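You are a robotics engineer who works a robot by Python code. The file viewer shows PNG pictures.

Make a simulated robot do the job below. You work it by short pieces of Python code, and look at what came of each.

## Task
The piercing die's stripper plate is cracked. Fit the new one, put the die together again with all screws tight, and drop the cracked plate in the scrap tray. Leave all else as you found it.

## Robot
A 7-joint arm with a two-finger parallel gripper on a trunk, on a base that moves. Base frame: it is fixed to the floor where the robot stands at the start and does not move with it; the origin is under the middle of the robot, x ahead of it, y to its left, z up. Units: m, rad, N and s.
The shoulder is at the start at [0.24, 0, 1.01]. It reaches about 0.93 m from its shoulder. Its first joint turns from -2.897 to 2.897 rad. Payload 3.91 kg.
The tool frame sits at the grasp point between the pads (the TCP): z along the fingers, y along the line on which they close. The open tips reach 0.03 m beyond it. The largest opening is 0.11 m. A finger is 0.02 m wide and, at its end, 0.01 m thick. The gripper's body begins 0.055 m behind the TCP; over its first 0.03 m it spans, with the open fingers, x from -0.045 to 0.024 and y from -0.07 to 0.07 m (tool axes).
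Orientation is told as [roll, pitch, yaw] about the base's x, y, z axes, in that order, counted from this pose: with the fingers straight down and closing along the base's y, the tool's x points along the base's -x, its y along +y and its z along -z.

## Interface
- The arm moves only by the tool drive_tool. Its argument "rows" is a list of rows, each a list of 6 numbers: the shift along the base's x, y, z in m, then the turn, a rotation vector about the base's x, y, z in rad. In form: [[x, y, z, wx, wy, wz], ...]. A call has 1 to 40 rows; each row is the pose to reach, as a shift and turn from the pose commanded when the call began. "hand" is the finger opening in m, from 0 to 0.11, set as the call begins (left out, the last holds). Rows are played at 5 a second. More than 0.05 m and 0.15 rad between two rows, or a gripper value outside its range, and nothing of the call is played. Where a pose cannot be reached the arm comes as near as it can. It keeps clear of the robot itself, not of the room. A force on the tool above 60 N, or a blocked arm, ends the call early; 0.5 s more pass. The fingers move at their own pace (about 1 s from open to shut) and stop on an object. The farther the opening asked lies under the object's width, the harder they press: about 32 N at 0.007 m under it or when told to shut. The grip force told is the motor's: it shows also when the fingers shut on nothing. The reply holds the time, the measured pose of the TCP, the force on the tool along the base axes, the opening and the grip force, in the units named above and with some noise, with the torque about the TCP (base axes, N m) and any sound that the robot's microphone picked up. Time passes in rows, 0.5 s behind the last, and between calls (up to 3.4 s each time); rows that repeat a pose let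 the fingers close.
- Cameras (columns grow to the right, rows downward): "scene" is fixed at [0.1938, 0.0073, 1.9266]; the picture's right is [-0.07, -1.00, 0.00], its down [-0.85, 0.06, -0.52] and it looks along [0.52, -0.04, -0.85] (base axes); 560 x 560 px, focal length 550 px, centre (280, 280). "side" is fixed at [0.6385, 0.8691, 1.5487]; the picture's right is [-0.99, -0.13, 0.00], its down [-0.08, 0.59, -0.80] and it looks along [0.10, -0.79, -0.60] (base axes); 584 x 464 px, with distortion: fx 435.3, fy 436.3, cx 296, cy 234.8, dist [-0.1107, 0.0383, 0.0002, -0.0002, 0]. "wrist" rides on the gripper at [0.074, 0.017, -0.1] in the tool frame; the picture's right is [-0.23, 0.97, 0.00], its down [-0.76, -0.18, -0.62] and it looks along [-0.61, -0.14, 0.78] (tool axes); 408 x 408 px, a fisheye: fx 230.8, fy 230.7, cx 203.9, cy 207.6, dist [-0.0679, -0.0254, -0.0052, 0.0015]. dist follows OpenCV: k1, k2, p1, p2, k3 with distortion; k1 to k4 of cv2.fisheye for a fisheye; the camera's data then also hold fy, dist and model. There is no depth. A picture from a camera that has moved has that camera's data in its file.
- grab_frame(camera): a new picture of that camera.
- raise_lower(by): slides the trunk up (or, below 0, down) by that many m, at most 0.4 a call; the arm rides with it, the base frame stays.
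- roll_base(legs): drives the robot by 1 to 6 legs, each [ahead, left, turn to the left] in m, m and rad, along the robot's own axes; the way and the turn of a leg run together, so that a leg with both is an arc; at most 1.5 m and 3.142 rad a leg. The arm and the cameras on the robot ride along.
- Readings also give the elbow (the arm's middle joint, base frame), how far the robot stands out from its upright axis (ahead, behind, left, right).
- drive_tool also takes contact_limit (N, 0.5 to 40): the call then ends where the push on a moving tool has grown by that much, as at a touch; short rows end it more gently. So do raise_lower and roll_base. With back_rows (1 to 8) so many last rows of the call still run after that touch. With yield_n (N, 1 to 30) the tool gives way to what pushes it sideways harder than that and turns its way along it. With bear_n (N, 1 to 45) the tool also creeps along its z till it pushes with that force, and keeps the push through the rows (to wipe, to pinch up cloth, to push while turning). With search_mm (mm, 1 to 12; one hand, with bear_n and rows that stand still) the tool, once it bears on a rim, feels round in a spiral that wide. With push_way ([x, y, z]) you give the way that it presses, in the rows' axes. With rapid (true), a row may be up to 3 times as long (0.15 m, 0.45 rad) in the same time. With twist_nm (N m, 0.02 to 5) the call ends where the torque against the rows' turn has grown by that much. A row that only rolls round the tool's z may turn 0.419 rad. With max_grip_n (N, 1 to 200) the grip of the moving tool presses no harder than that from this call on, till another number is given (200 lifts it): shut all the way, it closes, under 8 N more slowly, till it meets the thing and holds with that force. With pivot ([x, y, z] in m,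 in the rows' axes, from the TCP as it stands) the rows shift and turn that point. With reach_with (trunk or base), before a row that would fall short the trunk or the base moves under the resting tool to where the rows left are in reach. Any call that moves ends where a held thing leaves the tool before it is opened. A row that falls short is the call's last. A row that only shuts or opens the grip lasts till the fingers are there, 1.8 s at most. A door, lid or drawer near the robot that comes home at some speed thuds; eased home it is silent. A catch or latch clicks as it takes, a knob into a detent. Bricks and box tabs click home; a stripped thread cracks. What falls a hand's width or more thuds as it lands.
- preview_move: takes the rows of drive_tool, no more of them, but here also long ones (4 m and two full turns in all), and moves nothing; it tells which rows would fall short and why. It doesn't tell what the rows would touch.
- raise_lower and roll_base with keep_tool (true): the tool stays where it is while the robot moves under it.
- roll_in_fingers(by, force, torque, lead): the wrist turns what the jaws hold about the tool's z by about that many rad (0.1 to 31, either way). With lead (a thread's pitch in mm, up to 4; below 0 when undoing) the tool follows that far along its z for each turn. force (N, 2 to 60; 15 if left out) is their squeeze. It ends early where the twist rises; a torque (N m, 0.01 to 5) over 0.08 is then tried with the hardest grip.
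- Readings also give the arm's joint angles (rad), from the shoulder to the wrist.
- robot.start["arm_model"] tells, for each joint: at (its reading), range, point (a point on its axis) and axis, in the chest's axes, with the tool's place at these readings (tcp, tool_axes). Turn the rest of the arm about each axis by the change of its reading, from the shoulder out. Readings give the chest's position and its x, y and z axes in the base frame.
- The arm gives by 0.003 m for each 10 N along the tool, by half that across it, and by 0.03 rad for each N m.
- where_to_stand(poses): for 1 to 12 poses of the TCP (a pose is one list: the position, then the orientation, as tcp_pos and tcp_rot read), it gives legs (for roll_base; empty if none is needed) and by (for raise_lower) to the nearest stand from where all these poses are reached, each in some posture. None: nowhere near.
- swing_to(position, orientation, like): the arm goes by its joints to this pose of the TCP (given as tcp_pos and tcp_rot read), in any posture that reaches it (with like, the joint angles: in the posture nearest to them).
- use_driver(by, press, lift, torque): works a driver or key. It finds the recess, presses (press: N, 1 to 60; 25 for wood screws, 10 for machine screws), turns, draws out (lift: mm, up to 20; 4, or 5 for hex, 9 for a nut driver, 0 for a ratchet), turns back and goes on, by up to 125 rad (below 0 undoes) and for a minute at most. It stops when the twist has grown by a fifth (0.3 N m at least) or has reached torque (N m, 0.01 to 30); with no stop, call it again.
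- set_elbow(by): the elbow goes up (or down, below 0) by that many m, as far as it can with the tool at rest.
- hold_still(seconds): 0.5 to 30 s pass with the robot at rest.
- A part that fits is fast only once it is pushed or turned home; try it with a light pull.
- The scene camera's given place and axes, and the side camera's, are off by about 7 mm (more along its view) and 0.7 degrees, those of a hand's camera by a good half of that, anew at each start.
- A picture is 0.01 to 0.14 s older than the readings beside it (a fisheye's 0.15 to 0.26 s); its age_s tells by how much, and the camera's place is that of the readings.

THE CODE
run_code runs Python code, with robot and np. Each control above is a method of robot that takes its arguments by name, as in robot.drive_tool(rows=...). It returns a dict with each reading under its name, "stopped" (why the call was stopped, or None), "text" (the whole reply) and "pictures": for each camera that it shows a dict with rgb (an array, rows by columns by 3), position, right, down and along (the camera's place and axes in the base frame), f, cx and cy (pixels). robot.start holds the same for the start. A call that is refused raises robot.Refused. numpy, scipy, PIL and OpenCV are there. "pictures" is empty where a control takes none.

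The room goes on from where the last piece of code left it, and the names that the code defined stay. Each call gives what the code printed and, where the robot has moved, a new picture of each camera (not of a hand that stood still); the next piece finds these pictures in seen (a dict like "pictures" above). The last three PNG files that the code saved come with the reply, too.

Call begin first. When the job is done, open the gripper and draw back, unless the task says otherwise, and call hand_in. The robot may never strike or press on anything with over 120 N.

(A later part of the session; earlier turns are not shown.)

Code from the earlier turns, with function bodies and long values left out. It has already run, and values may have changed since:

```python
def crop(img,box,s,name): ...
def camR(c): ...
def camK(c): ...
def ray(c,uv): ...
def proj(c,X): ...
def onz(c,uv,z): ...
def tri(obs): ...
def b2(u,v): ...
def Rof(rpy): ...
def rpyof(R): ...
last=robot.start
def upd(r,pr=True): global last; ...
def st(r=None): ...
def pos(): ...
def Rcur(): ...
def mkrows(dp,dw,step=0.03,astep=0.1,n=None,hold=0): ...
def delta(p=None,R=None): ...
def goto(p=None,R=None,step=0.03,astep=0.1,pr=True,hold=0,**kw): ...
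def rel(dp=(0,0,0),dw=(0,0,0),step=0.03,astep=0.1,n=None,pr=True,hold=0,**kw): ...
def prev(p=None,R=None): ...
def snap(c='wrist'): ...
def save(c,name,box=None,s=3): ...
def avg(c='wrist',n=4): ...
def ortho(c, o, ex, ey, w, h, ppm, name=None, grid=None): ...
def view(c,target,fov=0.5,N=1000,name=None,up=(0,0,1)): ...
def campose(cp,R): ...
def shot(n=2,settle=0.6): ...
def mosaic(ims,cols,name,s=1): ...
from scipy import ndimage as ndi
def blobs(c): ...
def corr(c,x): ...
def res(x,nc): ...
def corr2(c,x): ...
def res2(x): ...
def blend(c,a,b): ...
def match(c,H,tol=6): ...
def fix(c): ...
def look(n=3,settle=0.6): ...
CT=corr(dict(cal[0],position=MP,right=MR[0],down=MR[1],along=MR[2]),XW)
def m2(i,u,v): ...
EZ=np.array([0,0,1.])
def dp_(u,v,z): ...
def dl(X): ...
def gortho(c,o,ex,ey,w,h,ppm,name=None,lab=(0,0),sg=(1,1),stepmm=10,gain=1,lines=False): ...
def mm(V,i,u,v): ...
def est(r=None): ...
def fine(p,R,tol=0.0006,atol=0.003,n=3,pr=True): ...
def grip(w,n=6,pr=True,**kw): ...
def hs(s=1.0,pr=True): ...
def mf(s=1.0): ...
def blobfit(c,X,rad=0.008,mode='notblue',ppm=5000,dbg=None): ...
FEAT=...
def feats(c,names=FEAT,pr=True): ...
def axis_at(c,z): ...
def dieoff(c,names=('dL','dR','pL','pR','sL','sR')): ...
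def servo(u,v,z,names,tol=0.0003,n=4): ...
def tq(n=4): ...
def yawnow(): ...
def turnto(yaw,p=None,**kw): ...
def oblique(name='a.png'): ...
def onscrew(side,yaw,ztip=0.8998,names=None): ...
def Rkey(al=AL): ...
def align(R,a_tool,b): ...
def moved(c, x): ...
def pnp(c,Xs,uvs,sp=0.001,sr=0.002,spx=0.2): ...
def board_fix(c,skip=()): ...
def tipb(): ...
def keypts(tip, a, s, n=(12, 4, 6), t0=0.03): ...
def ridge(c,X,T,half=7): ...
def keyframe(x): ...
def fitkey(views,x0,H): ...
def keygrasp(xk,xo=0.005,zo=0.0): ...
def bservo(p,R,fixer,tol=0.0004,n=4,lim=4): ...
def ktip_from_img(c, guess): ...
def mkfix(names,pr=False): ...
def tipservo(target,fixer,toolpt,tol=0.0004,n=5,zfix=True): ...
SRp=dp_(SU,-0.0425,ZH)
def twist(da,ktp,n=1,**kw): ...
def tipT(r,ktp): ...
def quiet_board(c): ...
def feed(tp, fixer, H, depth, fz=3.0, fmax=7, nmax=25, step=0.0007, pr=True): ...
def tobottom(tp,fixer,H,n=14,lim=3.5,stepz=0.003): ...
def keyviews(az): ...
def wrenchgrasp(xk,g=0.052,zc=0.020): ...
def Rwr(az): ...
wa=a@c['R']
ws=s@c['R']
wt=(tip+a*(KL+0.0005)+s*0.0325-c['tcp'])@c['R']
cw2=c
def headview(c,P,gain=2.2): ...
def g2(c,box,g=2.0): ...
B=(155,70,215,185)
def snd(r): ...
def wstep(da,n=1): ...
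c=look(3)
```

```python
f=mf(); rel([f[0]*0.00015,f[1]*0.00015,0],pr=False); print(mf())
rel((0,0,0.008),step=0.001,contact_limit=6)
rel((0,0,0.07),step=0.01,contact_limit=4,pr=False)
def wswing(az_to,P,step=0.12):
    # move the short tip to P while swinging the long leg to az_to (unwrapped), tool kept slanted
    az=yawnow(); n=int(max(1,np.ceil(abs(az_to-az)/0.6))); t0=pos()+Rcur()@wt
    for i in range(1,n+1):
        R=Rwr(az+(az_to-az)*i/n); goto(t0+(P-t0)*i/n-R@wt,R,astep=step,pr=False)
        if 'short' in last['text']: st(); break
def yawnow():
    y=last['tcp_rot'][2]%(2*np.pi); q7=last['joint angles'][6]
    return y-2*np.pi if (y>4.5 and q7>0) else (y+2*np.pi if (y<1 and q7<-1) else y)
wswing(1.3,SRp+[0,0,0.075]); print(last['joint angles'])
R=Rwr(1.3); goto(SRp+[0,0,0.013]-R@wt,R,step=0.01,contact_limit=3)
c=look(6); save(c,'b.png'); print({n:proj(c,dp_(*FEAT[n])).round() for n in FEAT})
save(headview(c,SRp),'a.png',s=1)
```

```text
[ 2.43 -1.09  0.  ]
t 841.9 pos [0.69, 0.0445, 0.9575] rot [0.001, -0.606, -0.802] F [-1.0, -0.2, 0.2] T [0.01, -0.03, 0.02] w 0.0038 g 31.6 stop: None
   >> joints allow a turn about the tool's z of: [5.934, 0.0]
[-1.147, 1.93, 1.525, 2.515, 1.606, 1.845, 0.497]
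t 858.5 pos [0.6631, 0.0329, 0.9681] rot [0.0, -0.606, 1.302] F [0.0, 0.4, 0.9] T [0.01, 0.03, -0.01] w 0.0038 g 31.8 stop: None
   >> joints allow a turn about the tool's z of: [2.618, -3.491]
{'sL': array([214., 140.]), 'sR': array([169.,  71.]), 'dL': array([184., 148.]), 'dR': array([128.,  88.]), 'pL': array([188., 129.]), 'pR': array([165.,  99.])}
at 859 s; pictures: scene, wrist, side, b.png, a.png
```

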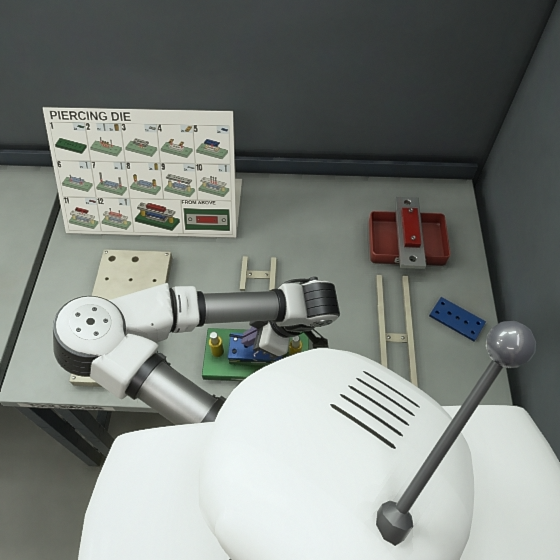

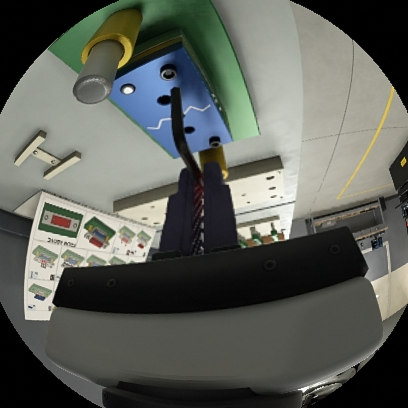

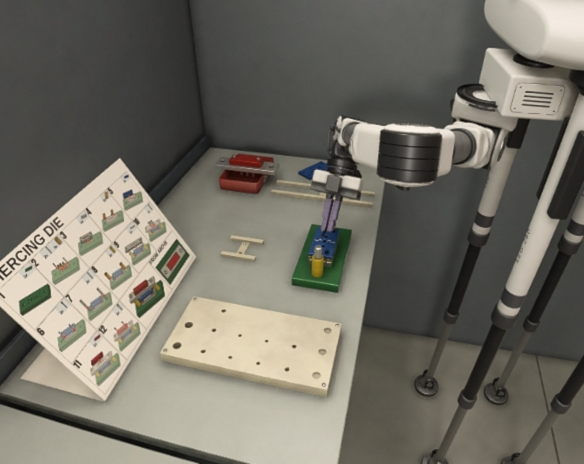

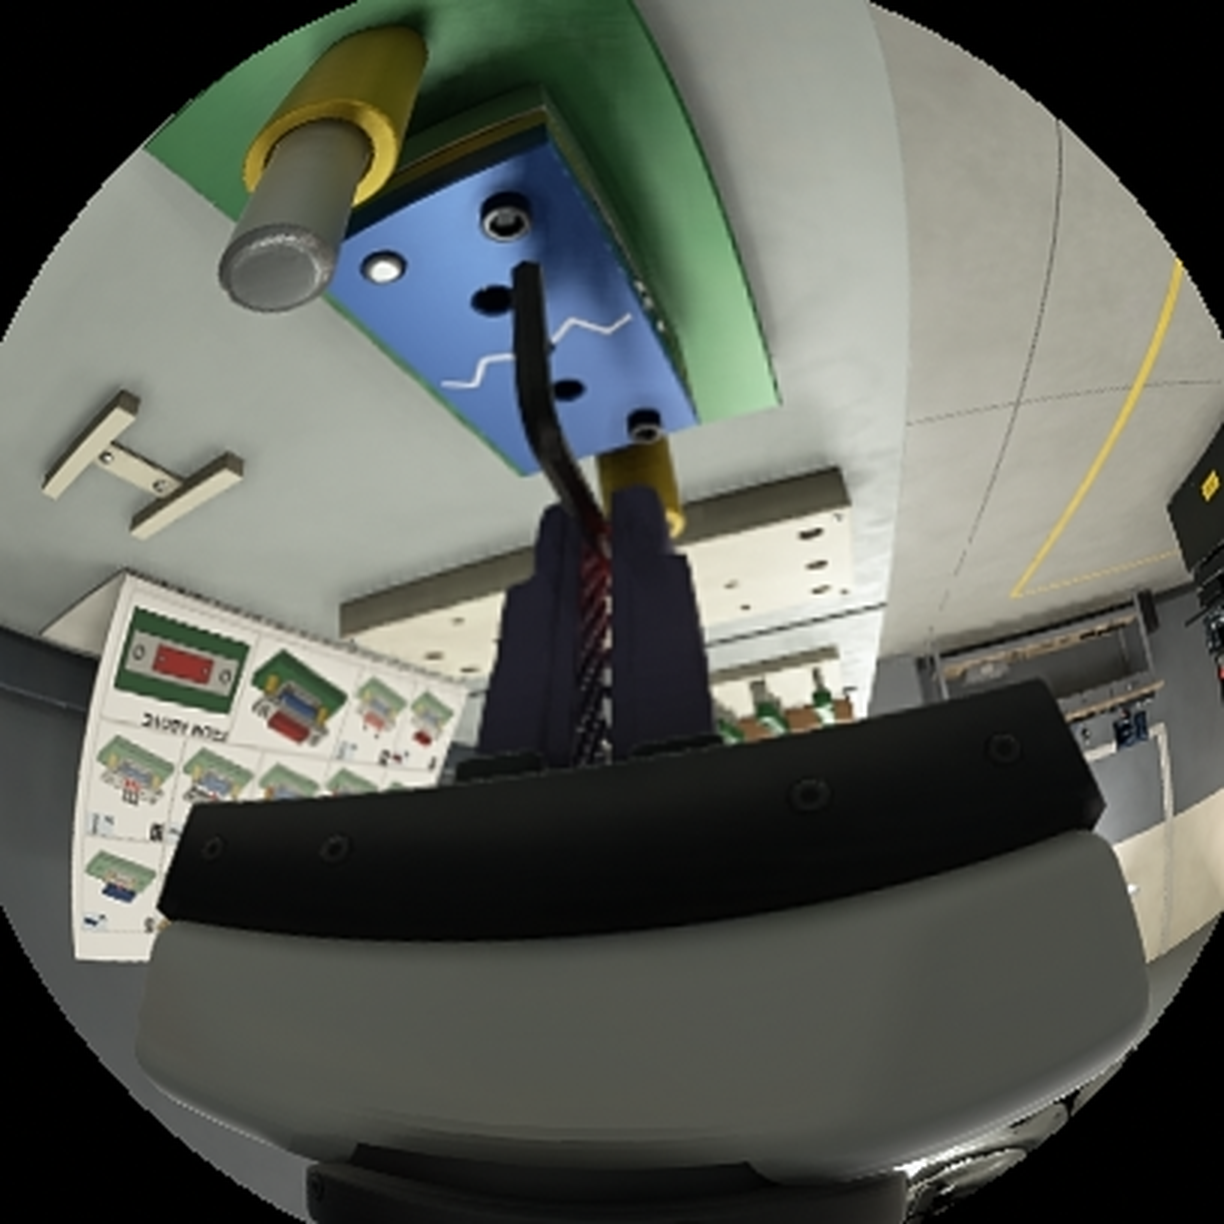

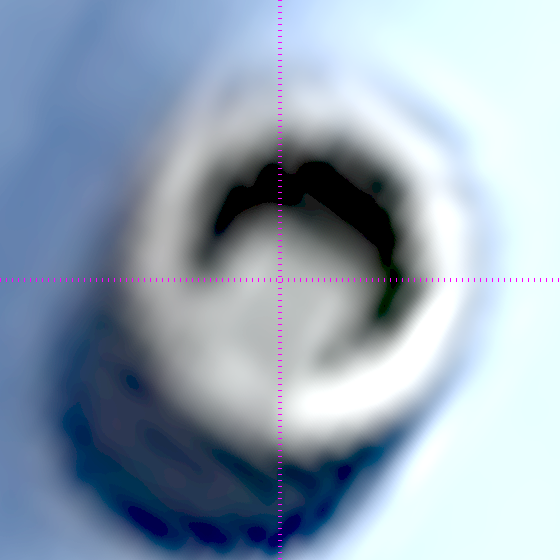

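```python
def ridge2(c,X,T,half=8):
    g=c['rgb'][...,2].astype(np.float32)
    p=proj(CT,X); q=proj(CT,X+T*0.001); t=(q-p)/np.linalg.norm(q-p); n=np.array([-t[1],t[0]])
    s=np.linspace(-half,half,81); pr=np.mean([ndi.map_coordinates(g,[(p[1]+t[1]*k+s*n[1]),(p[0]+t[0]*k+s*n[0])],order=1) for k in(-1,0,1)],0)
    l,r=pr[:3].mean(),pr[-3:].mean(); m=np.median(pr[30:51])
    if min(l,r)<m+45: return None
    i0=np.argmax(pr<(l+m)/2); i1=len(s)-1-np.argmax(pr[::-1]<(r+m)/2)
    return p+n*(s[i0]+s[i1])/2,n,s[i1]-s[i0]
def keyoff(c,pr=True):
    out=[]
    corner=wt-ws*0.0325
    for X,T in [(wt-ws*d,ws) for d in (0.003,0.006,0.01,0.014,0.018,0.022)]+[(corner-wa*d,wa) for d in (0.01,0.014,0.018,0.022)]:
        m=ridge2(c,X,T)
        if m is None: out.append(np.nan); continue
        g=(proj(CT,X+[0,0.001,0])-proj(CT,X))@m[1]; out.append((m[0]-proj(CT,X))@m[1]/g)
    if pr: print('y off mm',np.round(out,2))
    return np.array(out)
keyoff(cw2); keyoff(c)
mosaic([g2(cw2,B),g2(c,B)],2,'a.png',10)
```

```text
y off mm [ 0.   -0.05 -0.05 -0.05 -0.05 -0.05 -0.05 -0.1  -0.1  -0.05]
y off mm [ 0.72   nan  0.84  0.53  0.38  0.37 -0.15 -0.2  -0.1  -0.11]
at 859 s; pictures: a.png
```

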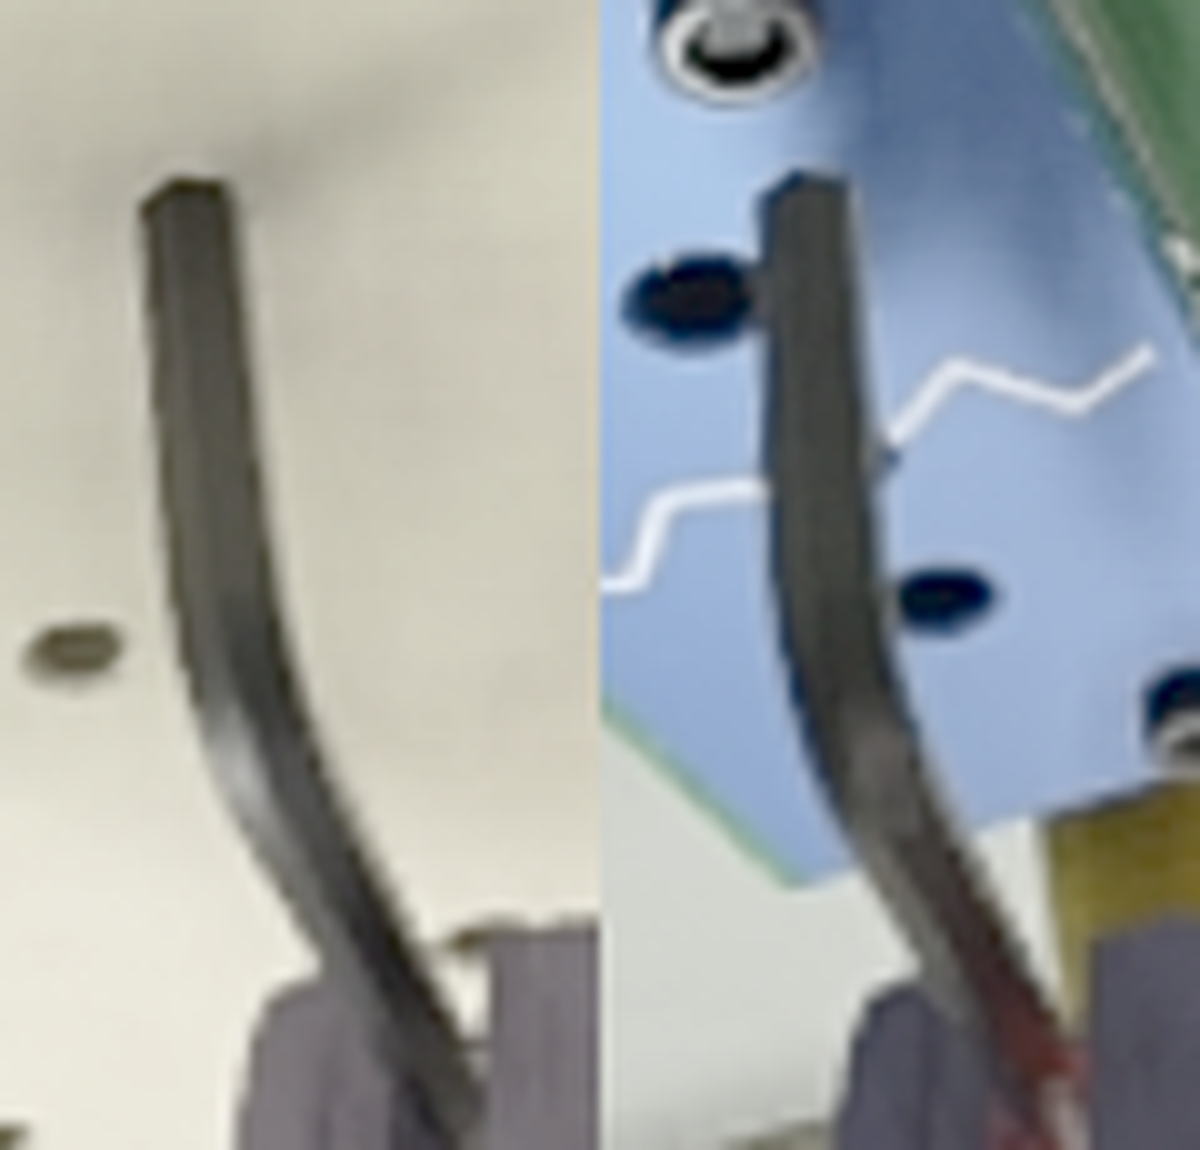

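```python
wt=wt+[0,0.00085,0]; ws=ws+[0,0.028,0]; ws-=wa*(ws@wa); ws/=np.linalg.norm(ws); keyoff(c)
def autofix(c,pr=False,skip=()):
    # use only plate features that are in view and clear of the key and fingers
    corner=wt-ws*0.0325
    kp=proj(CT,[wt-ws*d for d in np.linspace(-0.002,0.03,12)]+[corner-wa*d for d in np.linspace(0,0.06,15)])
    Xs=[];uv=[];nm=[]
    for n in FEAT:
        if n in skip: continue
        X=dp_(*FEAT[n]); p=proj(c,X); rpx=0.008/np.linalg.norm(X-c['position'])*230
        if np.linalg.norm(kp-p,axis=1).min()<rpx+5 or np.hypot(p[0]-204,p[1]-207)>215-rpx or p[1]<rpx or p[1]>160: continue
        Y,d=blobfit(c,X)
        if not np.isfinite(d) or np.linalg.norm(Y-X)>0.003: continue
        if n[0] in 'dp' and not 0.0083<d<0.0097: continue
        if n[0]=='s' and not 0.009<d<0.0128: continue
        Xs.append(X);uv.append(proj(c,Y));nm.append(n)
    if not Xs: print('no features'); return c
    o,x,e=pnp(c,np.array(Xs),np.array(uv),sp=0.0007,sr=0.0012,spx=0.35)
    if pr: print(nm,np.round(x*1000,1),'e %.2f'%e)
    return o
R=Rwr(1.3); goto(SRp+[0,0,0.006]-R@wt,R,step=0.01,pr=False)
c=tipservo(SRp+[0,0,0.002],lambda c:autofix(c,True),wt,tol=0.0005,n=5)
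ok=feed(wt,autofix,SRp,0.0025,fz=2.0,fmax=3.5,nmax=9,step=0.0007); print(ok)
c=look(3); mosaic([g2(cw2,B),g2(c,B)],2,'a.png',8)
```

```text
y off mm [-0.05   nan   nan  0.05  0.19  0.19 -0.1  -0.15  0.   -0.05]
['sL', 'dR'] [ 0.2 -0.1 -0.4 -0.  -0.  -0.1] e 0.14
  tip err [-0.11  0.47 -3.02] [-0.034, -0.602, 1.322]
['sL', 'dR'] [-0.7  0.3 -0.5  0.1  0.1 -0.1] e 0.17
  tip err [-0.11  0.46 -1.6 ] [-0.034, -0.602, 1.322]
['sL', 'dR'] [-0.   0.4 -0.4 -0.1 -0.  -0.1] e 0.17
  tip err [-0.12 -0.75 -0.26] [-0.034, -0.602, 1.322]
['sL', 'dR'] [ 0.6  0.4 -0.3 -0.2 -0.1 -0. ] e 0.28
  tip err [-0.07  0.14  1.02] [-0.034, -0.602, 1.322]
['sL', 'dR'] [ 0.4  0.7 -0.3 -0.2 -0.1  0. ] e 0.42
  tip err [-0.19  0.01 -0.05] [-0.034, -0.602, 1.322]
    [ 0.17 -0.03  2.07] [-0.1 -0.1  0.1]
    [ 0.18 -0.03  2.05] [ 0.   0.1 -0.1]
    [-0.47  0.23  0.46] [-0.1  0.2 -0. ]
    [-1.05 -0.24  0.58] [-0.3 -0.4 -0.3]
    [ 0.04 -1.07 -0.4 ] [-0.3  0.2  1.5]
    [ 0.06 -1.08 -0.4 ] [-0.3  0.2  1.3]
    [ 0.05 -1.14 -0.42] [0.1 1.  3.6]
    [-0.04 -1.23 -0.4 ] [-0.2  0.   0.4]
    [-0.05 -1.2  -0.41] [0.1 0.  0.3]
False
at 875 s; pictures: scene, wrist, side, a.png
```

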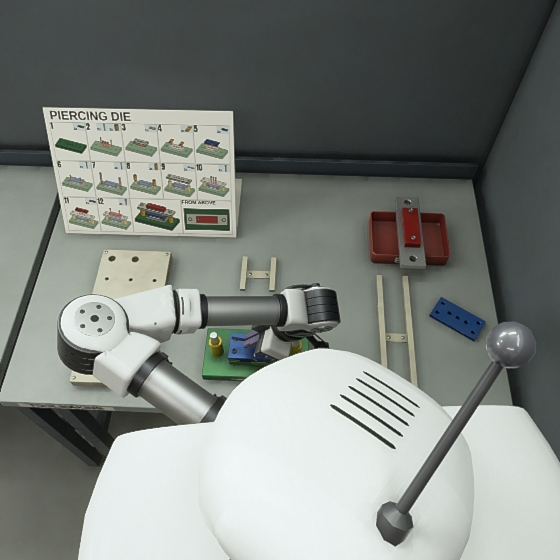

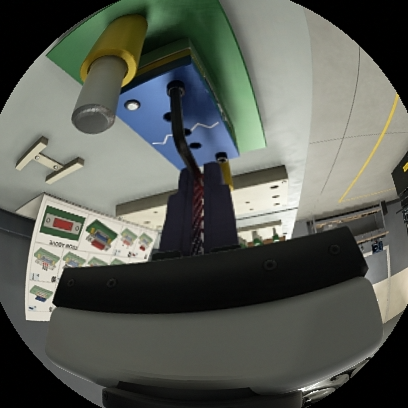

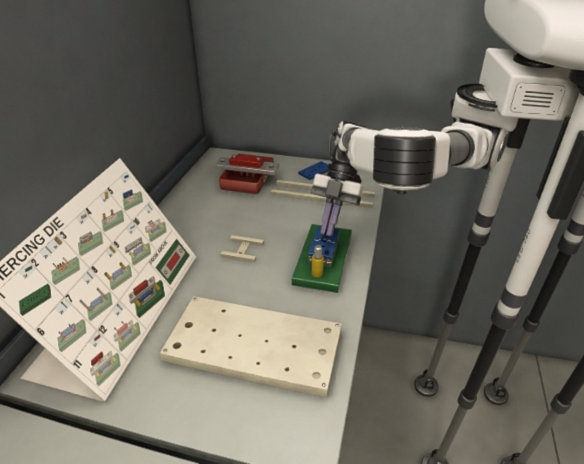

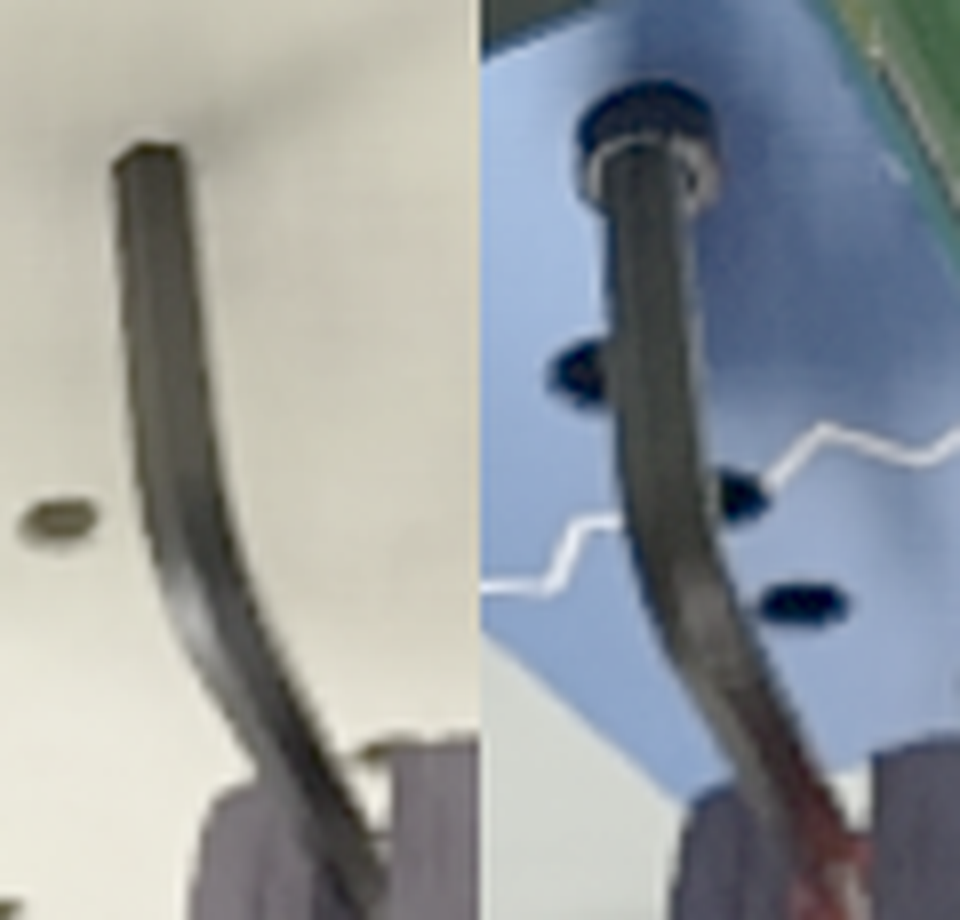

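```python
def engage(P,sgn=1,nmax=30,da=0.05,depth=0.0028,skip=()):
    for i in range(nmax):
        c=autofix(look(1,0.6),skip=skip); f=np.array(last['mean force']); t=c['tcp']+c['R']@wt-P
        print('   az %.2f'%yawnow(),np.round(t*1000,2),np.round(f,1),'Tz %.2f'%tipT(last,wt)[2])
        if t[2]<-depth: return True
        inside=t[2]<-0.0015; off=np.linalg.norm(t[:2])
        d=np.r_[f[:2]*0.00012-(0 if inside else 0.5)*t[:2], -0.0007 if f[2]<1.2 else (-0.0002 if f[2]<2.3 else (0 if f[2]<3.3 else 0.0004))]
        a=sgn*da if (f[2]>1.0 and not inside and off<0.0008) else 0
        upd(robot.drive_tool(rows=[list(d)+[0,0,a]],pivot=list(Rcur()@wt)),False)
    return False
ok=engage(SRp); print(ok)
c=look(3); mosaic([g2(cw2,B),g2(c,B)],2,'a.png',8)
```

```text
az 1.32 [-0.27 -1.37 -0.56] [0.2 0.6 3.8] Tz 0.02
   az 1.32 [ 0.3  -1.04 -0.59] [-0.7 -0.5  3.1] Tz 0.00
   az 1.32 [ 0.38 -0.7  -0.66] [ 0.  -0.8  3.4] Tz 0.00
   az 1.37 [ 0.84  1.32 -2.44] [-0.4 -0.1 -0.2] Tz 0.03
   az 1.37 [ 0.64  1.6  -2.63] [-0.1  0.5  2.1] Tz 0.00
   az 1.37 [ 0.64  1.62 -2.65] [-0.4  0.2  2.6] Tz 0.01
   az 1.37 [ 0.67  1.6  -2.62] [-0.1  0.4  2.4] Tz 0.01
   az 1.37 [ 0.54  1.45 -2.57] [1.9 1.1 3.7] Tz -0.01
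   az 1.37 [ 0.49  1.53 -2.27] [ 0.4 -0.7  0.8] Tz 0.00
   az 1.37 [ 0.56  1.52 -2.62] [ 0.2 -1.1  2.2] Tz 0.04
   az 1.37 [ 0.55  1.53 -2.66] [0.5 0.1 3.7] Tz 0.03
   az 1.37 [ 0.55  1.52 -2.66] [0.4 0.7 3.7] Tz -0.01
   az 1.37 [ 0.62  1.6  -2.67] [0.4 0.5 0.6] Tz -0.02
   az 1.37 [ 0.65  1.51 -2.68] [0.3 1.1 3.2] Tz 0.04
   az 1.37 [ 0.64  1.51 -2.7 ] [0.3 0.8 3.9] Tz 0.01
   az 1.37 [ 0.51  1.44 -2.2 ] [-0.1 -1.7  0.7] Tz -0.00
   az 1.37 [ 0.51  1.39 -2.6 ] [ 0.4 -0.7  2.1] Tz 0.01
   az 1.37 [ 0.52  1.43 -2.66] [0.8 0.7 3.6] Tz 0.02
   az 1.37 [ 0.51  1.43 -2.69] [0.5 0.5 3.6] Tz 0.02
   az 1.37 [ 0.52  1.45 -2.71] [0.6 0.6 3.6] Tz 0.02
   az 1.37 [ 0.92  1.28 -2.53] [-1.3  0.1  0.3] Tz -0.06
   az 1.37 [ 0.78  1.29 -2.57] [-0.7  0.4  2.8] Tz -0.02
   az 1.37 [ 0.6   1.44 -2.68] [1.  0.9 3. ] Tz -0.04
   az 1.37 [ 0.64  1.52 -2.71] [0.2 0.6 3. ] Tz 0.03
   az 1.37 [ 0.67  1.59 -2.75] [-0.   1.1  3.2] Tz -0.03
   az 1.37 [ 0.67  1.6  -2.75] [0.1 0.5 3.3] Tz -0.02
   az 1.37 [ 0.92  1.14 -2.75] [-0.  -1.8  2.8] Tz 0.00
   az 1.37 [ 0.91  1.11 -2.75] [-0.2 -1.9  2.3] Tz -0.03
   az 1.37 [ 0.99  1.25 -3.  ] [-0.4  0.6  4.2] Tz 0.01
True
at 902 s; pictures: scene, wrist, side, a.png
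```

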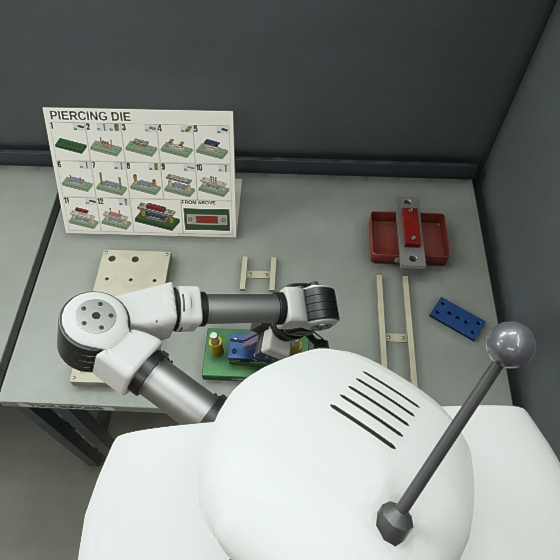

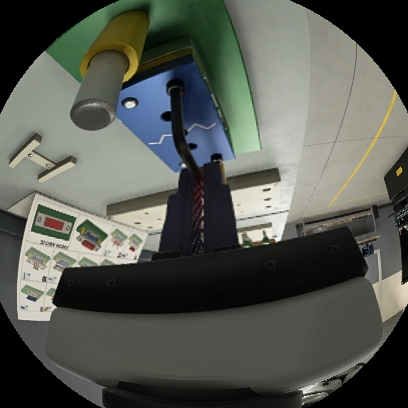

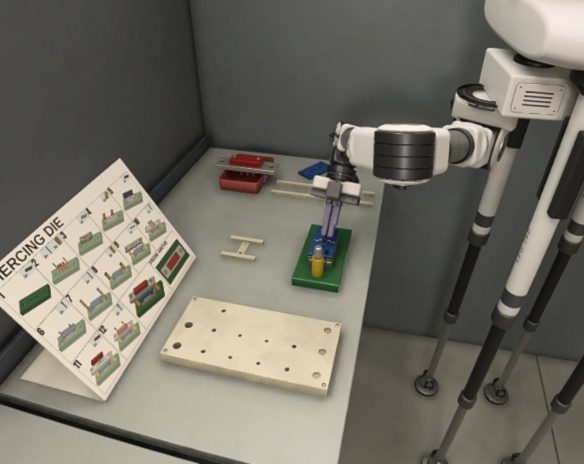

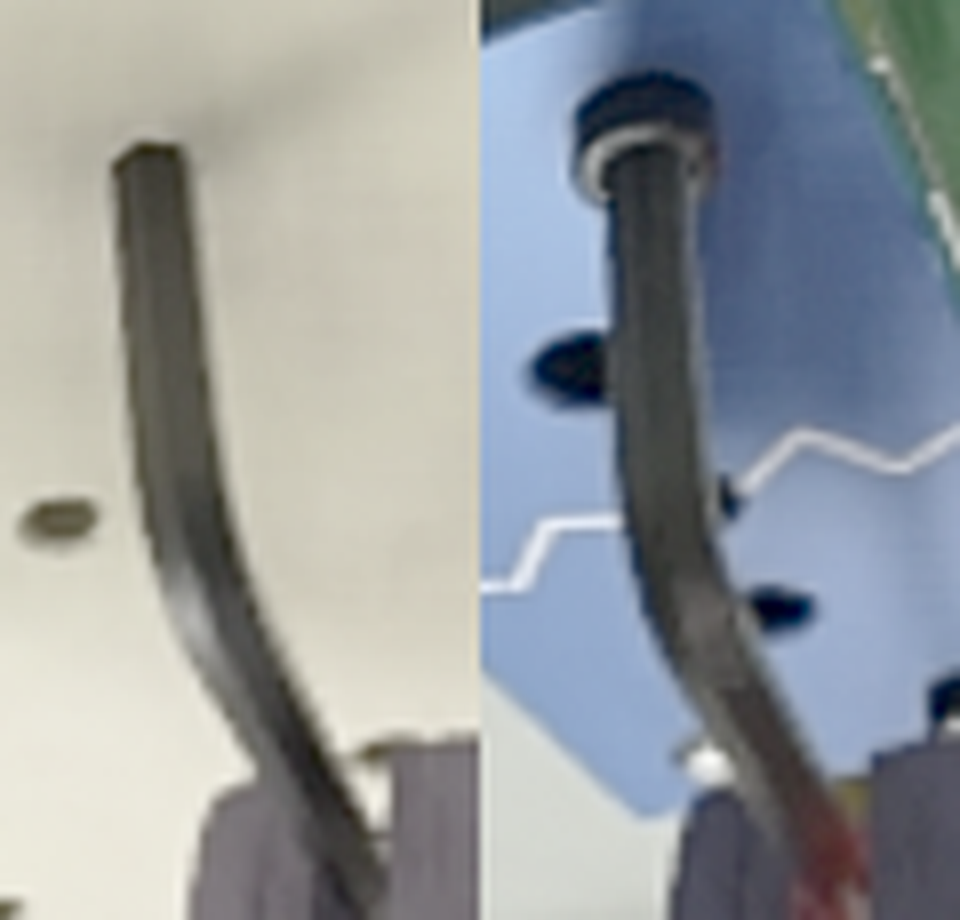

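```python
def autofix(c,pr=False,skip=()):
    corner=wt-ws*0.0325
    kp=proj(CT,[wt-ws*d for d in np.linspace(-0.002,0.03,12)]+[corner-wa*d for d in np.linspace(0,0.06,15)])
    o=[];nm=[]
    for n in FEAT:
        if n in skip: continue
        X=dp_(*FEAT[n]); p=proj(c,X); rpx=0.008/np.linalg.norm(X-c['position'])*230
        if np.linalg.norm(kp-p,axis=1).min()<rpx+5 or np.hypot(p[0]-204,p[1]-207)>215-rpx or p[1]<rpx or p[1]>125: continue
        Y,d=blobfit(c,X)
        if not np.isfinite(d) or np.linalg.norm(Y-X)>0.003: continue
        if n[0] in 'dp' and not 0.0083<d<0.0097: continue
        if n[0]=='s': continue
        o.append(X-Y);nm.append(n)
    if not o: print('no features'); return c
    x=np.r_[np.mean(o,0),0,0,0]
    if pr: print(nm,np.round(np.array(o)[:,:2]*1000,2).tolist())
    return moved(c,x)
c=autofix(look(2),True); print((c['tcp']+c['R']@wt-SRp)*1000,last['mean force'])
ok=engage(SRp,nmax=14); print(ok)
c=look(3); mosaic([g2(cw2,B),g2(c,B)],2,'a.png',8)
```

```text
['dR'] [[0.62, 1.42]]
[ 0.9458  1.3474 -2.6971] [0.2, 0.64, 3.77]
   az 1.37 [ 0.93  1.36 -2.7 ] [-0.   0.7  3.8] Tz -0.01
   az 1.37 [ 0.97  1.65 -2.4 ] [-0.3 -1.4  0.9] Tz -0.02
   az 1.37 [ 0.95  1.38 -2.7 ] [ 0.4 -0.5  2.7] Tz -0.06
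   az 1.37 [ 0.92  1.4  -2.7 ] [-0.4 -0.4  2.8] Tz 0.02
   az 1.37 [ 0.9   1.41 -2.7 ] [ 0.6 -0.7  2.6] Tz -0.02
   az 1.37 [ 0.89  1.39 -2.7 ] [ 0.4 -0.3  2.8] Tz -0.04
   az 1.37 [ 0.89  1.4  -2.7 ] [ 0.5 -0.3  2.5] Tz -0.02
   az 1.37 [ 0.89  1.48 -2.77] [ 0.3 -0.3  2.4] Tz 0.05
   az 1.37 [ 0.89  1.48 -2.77] [ 0.6 -0.1  2.5] Tz 0.00
   az 1.37 [ 0.91  1.45 -2.77] [ 0.6 -0.1  2.4] Tz 0.01
   az 1.37 [ 0.89  1.47 -2.8 ] [ 0.5 -0.   2.4] Tz -0.01
   az 1.37 [ 0.88  1.46 -2.8 ] [ 0.8 -0.1  2.6] Tz 0.00
   az 1.37 [ 0.88  1.48 -2.8 ] [ 0.4 -0.6  2.6] Tz 0.01
   az 1.37 [ 0.88  1.45 -2.8 ] [ 0.9 -0.1  2.7] Tz 0.05
False
at 916 s; pictures: scene, wrist, side, a.png
```

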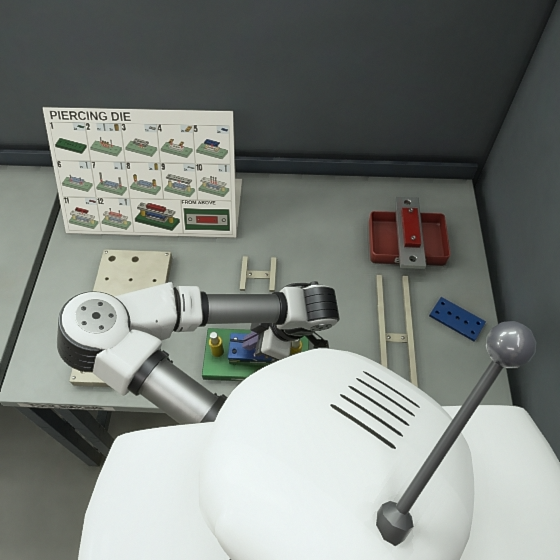

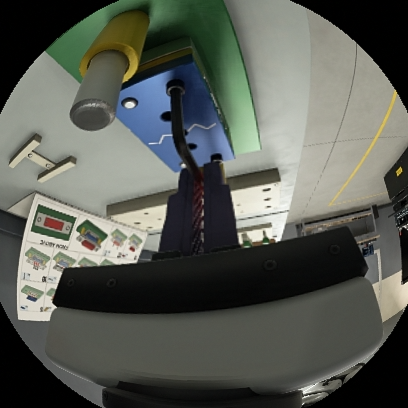

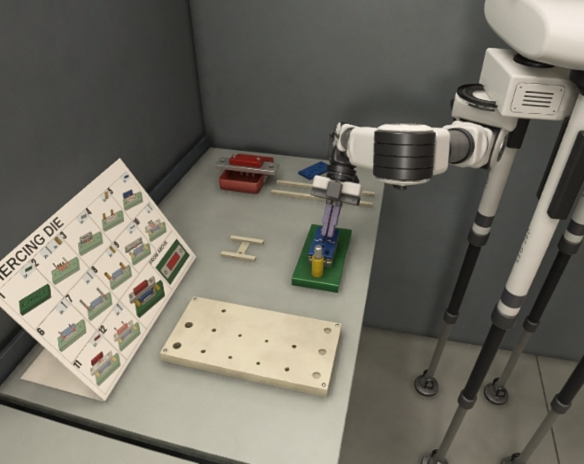

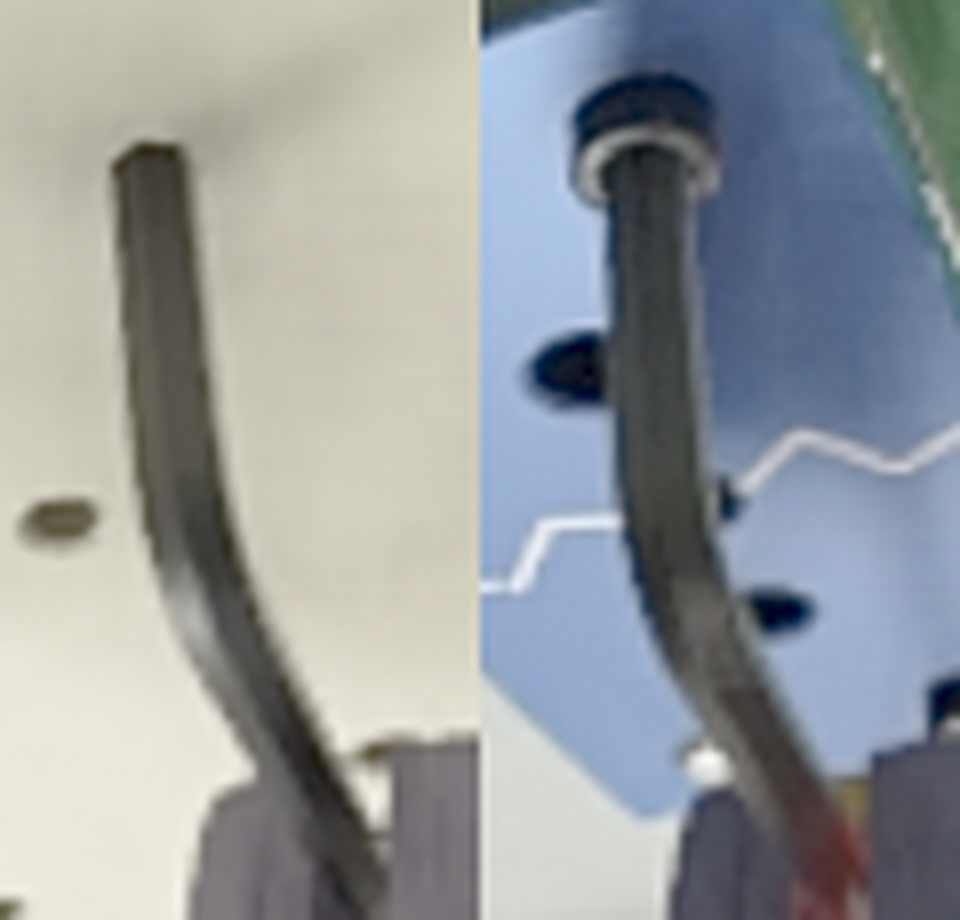

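```python
def headrow(c):
    # image row of the head's outer edge ahead of the key tip, and its left/right middle
    g=c['rgb'][...,2].astype(np.float32); u0=proj(CT,wt)[0]
    rr=np.arange(68,90,0.1); pr=np.mean([ndi.map_coordinates(g,[rr,np.full_like(rr,u0+k)],order=1) for k in(-1,0,1)],0)
    bg=np.median(pr[:40]); fg=pr[60:170].min(); row=rr[np.argmax(pr<(bg+fg)/2)]
    uu=np.arange(u0-14,u0+14,0.1); p2=np.mean([ndi.map_coordinates(g,[np.full_like(uu,row+k),uu],order=1) for k in(4,5,6)],0)
    l,r=p2[:20].mean(),p2[-20:].mean(); m=np.median(p2[90:190])
    a=uu[np.argmax(p2<(l+m)/2)]; b=uu[len(uu)-1-np.argmax(p2[::-1]<(r+m)/2)]
    return row,(a+b)/2-u0
print(headrow(c))
def engage2(sgn=1,nmax=24,da=0.05,rowin=80.3):
    zc=0
    for i in range(nmax):
        c=look(1,0.6); f=np.array(last['mean force']); row,du=headrow(c)
        print('   az %.2f row %.1f du %.1f zc %.1f'%(yawnow(),row,du,zc*1000),np.round(f,1),'Tz %.2f'%tipT(last,wt)[2])
        if row>rowin and zc<-0.0015 and f[2]>1.5: return True
        dz=-0.0007 if f[2]<1.5 else (-0.0002 if f[2]<2.5 else (0 if f[2]<3.8 else 0.0003)); zc+=dz
        a=sgn*da if f[2]>1.5 else 0
        if abs(tipT(last,wt)[2])>0.2: a=0
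        upd(robot.drive_tool(rows=[[f[0]*0.00012,f[1]*0.00012,dz,0,0,a]],pivot=list(Rcur()@wt)),False)
    return False
ok=engage2(nmax=14); print(ok)
c=look(3); mosaic([g2(cw2,B),g2(c,B)],2,'a.png',8)
```

```text
(np.float64(78.19999999999942), np.float64(-0.05000000000080718))
   az 1.37 row 78.1 du 0.0 zc 0.0 [ 0.6 -0.3  2.9] Tz 0.03
   az 1.43 row 78.1 du 0.2 zc 0.0 [-0.2  0.6  1.8] Tz -0.04
   az 1.48 row 77.3 du 0.3 zc -0.2 [ 0.2 -0.7  1. ] Tz 0.00
   az 1.48 row 77.4 du 0.4 zc -0.9 [0.5 0.8 3.1] Tz -0.01
   az 1.52 row 68.0 du -0.1 zc -0.9 [-0.5  1.   2.1] Tz 0.04
   az 1.57 row 68.0 du -0.1 zc -1.1 [ 0.1  0.4 -0.2] Tz -0.00
   az 1.57 row 68.0 du -0.1 zc -1.8 [ 0.2 -0.  -0.4] Tz 0.01
   az 1.57 row 68.0 du -0.1 zc -2.5 [ 0.4 -0.7 -0.5] Tz -0.04
   az 1.57 row 68.0 du -0.1 zc -3.2 [-0.   0.6  2.6] Tz -0.02
   az 1.62 row 68.0 du -0.1 zc -3.2 [-0.3  0.7  3. ] Tz -0.01
   az 1.67 row 81.9 du 1.4 zc -3.2 [-0.2  0.1  2.5] Tz -0.02
True
at 929 s; pictures: scene, wrist, side, a.png
```

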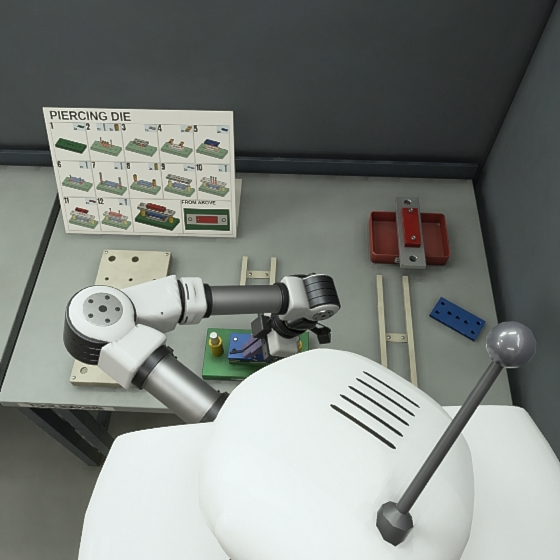

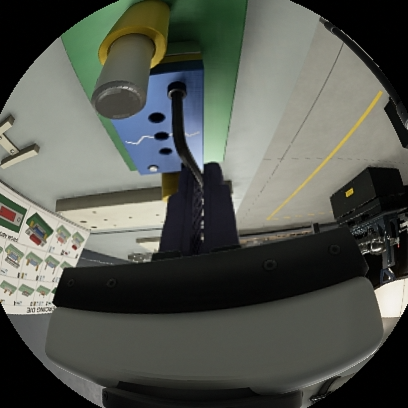

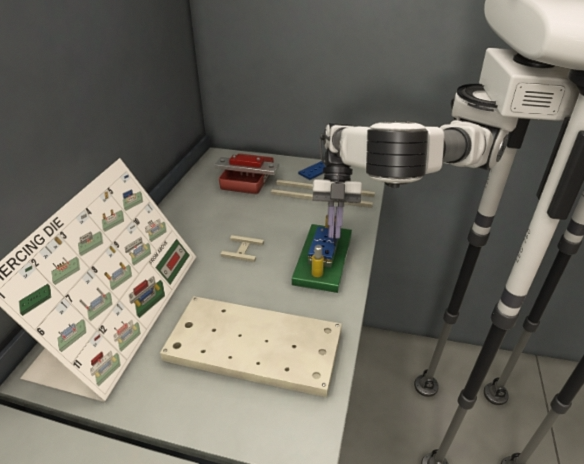

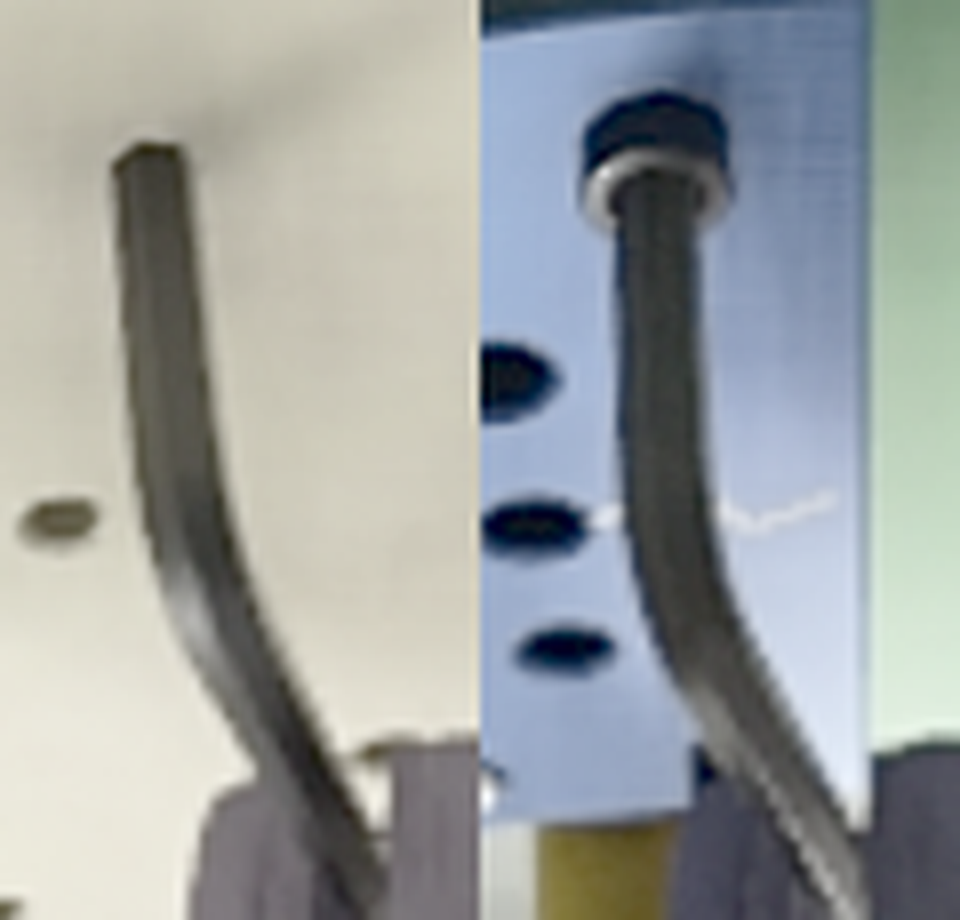

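```python
LOGR=[]
def swing(az_end,sgn,tmax=1.3,fine_n=8,da=0.08,log=None):
    i=0
    while (az_end-yawnow())*sgn>0.03:
        f=np.array(last['contact_force']); h=np.array([np.cos(yawnow()),np.sin(yawnow()),0])
        d=h*(f@h)*0.00006+EZ*(0.0003 if f[2]>4.5 else (-0.0003 if f[2]<1 else 0))
        a=sgn*min(0.03 if i<fine_n else da,abs(az_end-yawnow())); i+=1
        r=upd(robot.drive_tool(rows=mkrows(d,(0,0,a),n=1 if abs(a)<0.04 else 2),pivot=list(Rcur()@wt)),False); T=tipT(r,wt)
        print('az %.3f'%yawnow(),'Ttip',np.round(T,2),'F',r['contact_force'],'w',r['width'],r['stopped'] or '',snd(r) or '')
        if log is not None: log.append((yawnow(),T[2]))
        if abs(T[2])>tmax or r['stopped'] or 'short' in r['text'] or abs(last['joint angles'][6])>2.85 or snd(r): break
swing(4.08,1,log=LOGR)
c=look(3); mosaic([g2(cw2,B),g2(c,B)],2,'a.png',8)
```

```text
az 1.699 Ttip [ 0.09 -0.03 -0.17] F [0.5, -0.4, 2.8] w 0.0038  
az 1.716 Ttip [ 0.16  0.03 -0.38] F [1.2, 0.6, 3.5] w 0.0038  
az 1.749 Ttip [ 0.39  0.18 -0.53] F [3.4, -1.1, 4.4] w 0.0038  
az 1.775 Ttip [ 0.53  0.19 -0.73] F [4.3, -1.3, 6.1] w 0.0041  
az 1.802 Ttip [ 0.55  0.19 -0.77] F [3.3, -0.8, 5.3] w 0.0042  
az 1.835 Ttip [ 0.45  0.17 -0.83] F [3.0, 1.1, 5.5] w 0.0042  
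az 1.866 Ttip [ 0.35  0.19 -0.75] F [3.6, 0.1, 3.8] w 0.0042  
az 1.894 Ttip [ 0.44  0.11 -0.55] F [1.1, 0.8, 4.7] w 0.0041  
az 1.976 Ttip [ 0.38  0.3  -0.76] F [4.3, 1.2, 3.4] w 0.0041  
az 2.055 Ttip [ 0.41  0.33 -0.8 ] F [4.3, 0.8, 5.8] w 0.0042  
az 2.133 Ttip [ 0.25  0.21 -0.74] F [2.2, 2.3, 2.6] w 0.0042  
az 2.222 Ttip [ 0.37  0.32 -0.62] F [3.3, -0.8, 2.3] w 0.0041  
az 2.294 Ttip [ 0.2   0.21 -0.5 ] F [0.1, 2.5, 2.3] w 0.0039  
az 2.372 Ttip [ 0.24  0.13 -0.39] F [-3.1, 1.0, 5.1] w 0.0039  
az 2.455 Ttip [ 0.25  0.11 -0.55] F [-2.1, 0.3, 3.2] w 0.0041  
az 2.533 Ttip [ 0.16  0.32 -0.56] F [1.2, -0.1, 2.8] w 0.0041  
az 2.616 Ttip [ 0.14  0.27 -0.58] F [0.3, 0.4, 2.1] w 0.0041  
az 2.696 Ttip [ 0.08  0.23 -0.57] F [-1.3, 1.7, 3.3] w 0.0041  
az 2.773 Ttip [ 0.1   0.19 -0.41] F [0.2, -0.7, 3.0] w 0.0041  
az 2.855 Ttip [ 0.03  0.19 -0.52] F [-0.9, 1.7, 3.8] w 0.0041  
az 2.933 Ttip [ 0.11  0.21 -0.45] F [0.0, -0.4, 1.4] w 0.0041  
az 3.017 Ttip [ 0.06  0.09 -0.34] F [-2.8, -1.3, 3.4] w 0.0039  
az 3.092 Ttip [ 0.13  0.12 -0.22] F [-2.8, -2.7, 4.4] w 0.0039  
az 3.178 Ttip [ 0.06 -0.   -0.23] F [-3.6, -2.8, 4.0] w 0.0039  
az 3.255 Ttip [ 0.03  0.16 -0.34] F [-1.7, -1.2, 1.9] w 0.0039  
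az 3.334 Ttip [ 0.09  0.1  -0.29] F [-0.3, -2.4, 3.6] w 0.004  
az 3.414 Ttip [ 0.05  0.2  -0.35] F [1.3, -2.0, 3.9] w 0.004  
az 3.499 Ttip [ 0.01  0.09 -0.2 ] F [-0.2, -2.8, 3.0] w 0.0037  
az 3.582 Ttip [-0.01  0.07 -0.24] F [-0.3, -3.0, 2.0] w 0.0037  
az 3.655 Ttip [ 0.09  0.09 -0.29] F [-1.2, -4.8, 3.4] w 0.0037  
az 3.734 Ttip [ 0.07  0.11 -0.25] F [-1.0, -4.0, 5.1] w 0.0037  
az 3.812 Ttip [ 0.01  0.07 -0.18] F [-1.2, -3.5, 3.4] w 0.0037  
az 3.897 Ttip [-0.05  0.03 -0.09] F [-1.1, -3.5, 4.9] w 0.0037  
az 3.976 Ttip [-0.08  0.1  -0.22] F [-0.3, -2.7, 3.0] w 0.0037  
az 4.064 Ttip [-0.05  0.08 -0.11] F [1.3, -0.8, 1.8] w 0.0037
at 954 s; pictures: scene, wrist, side, a.png
```

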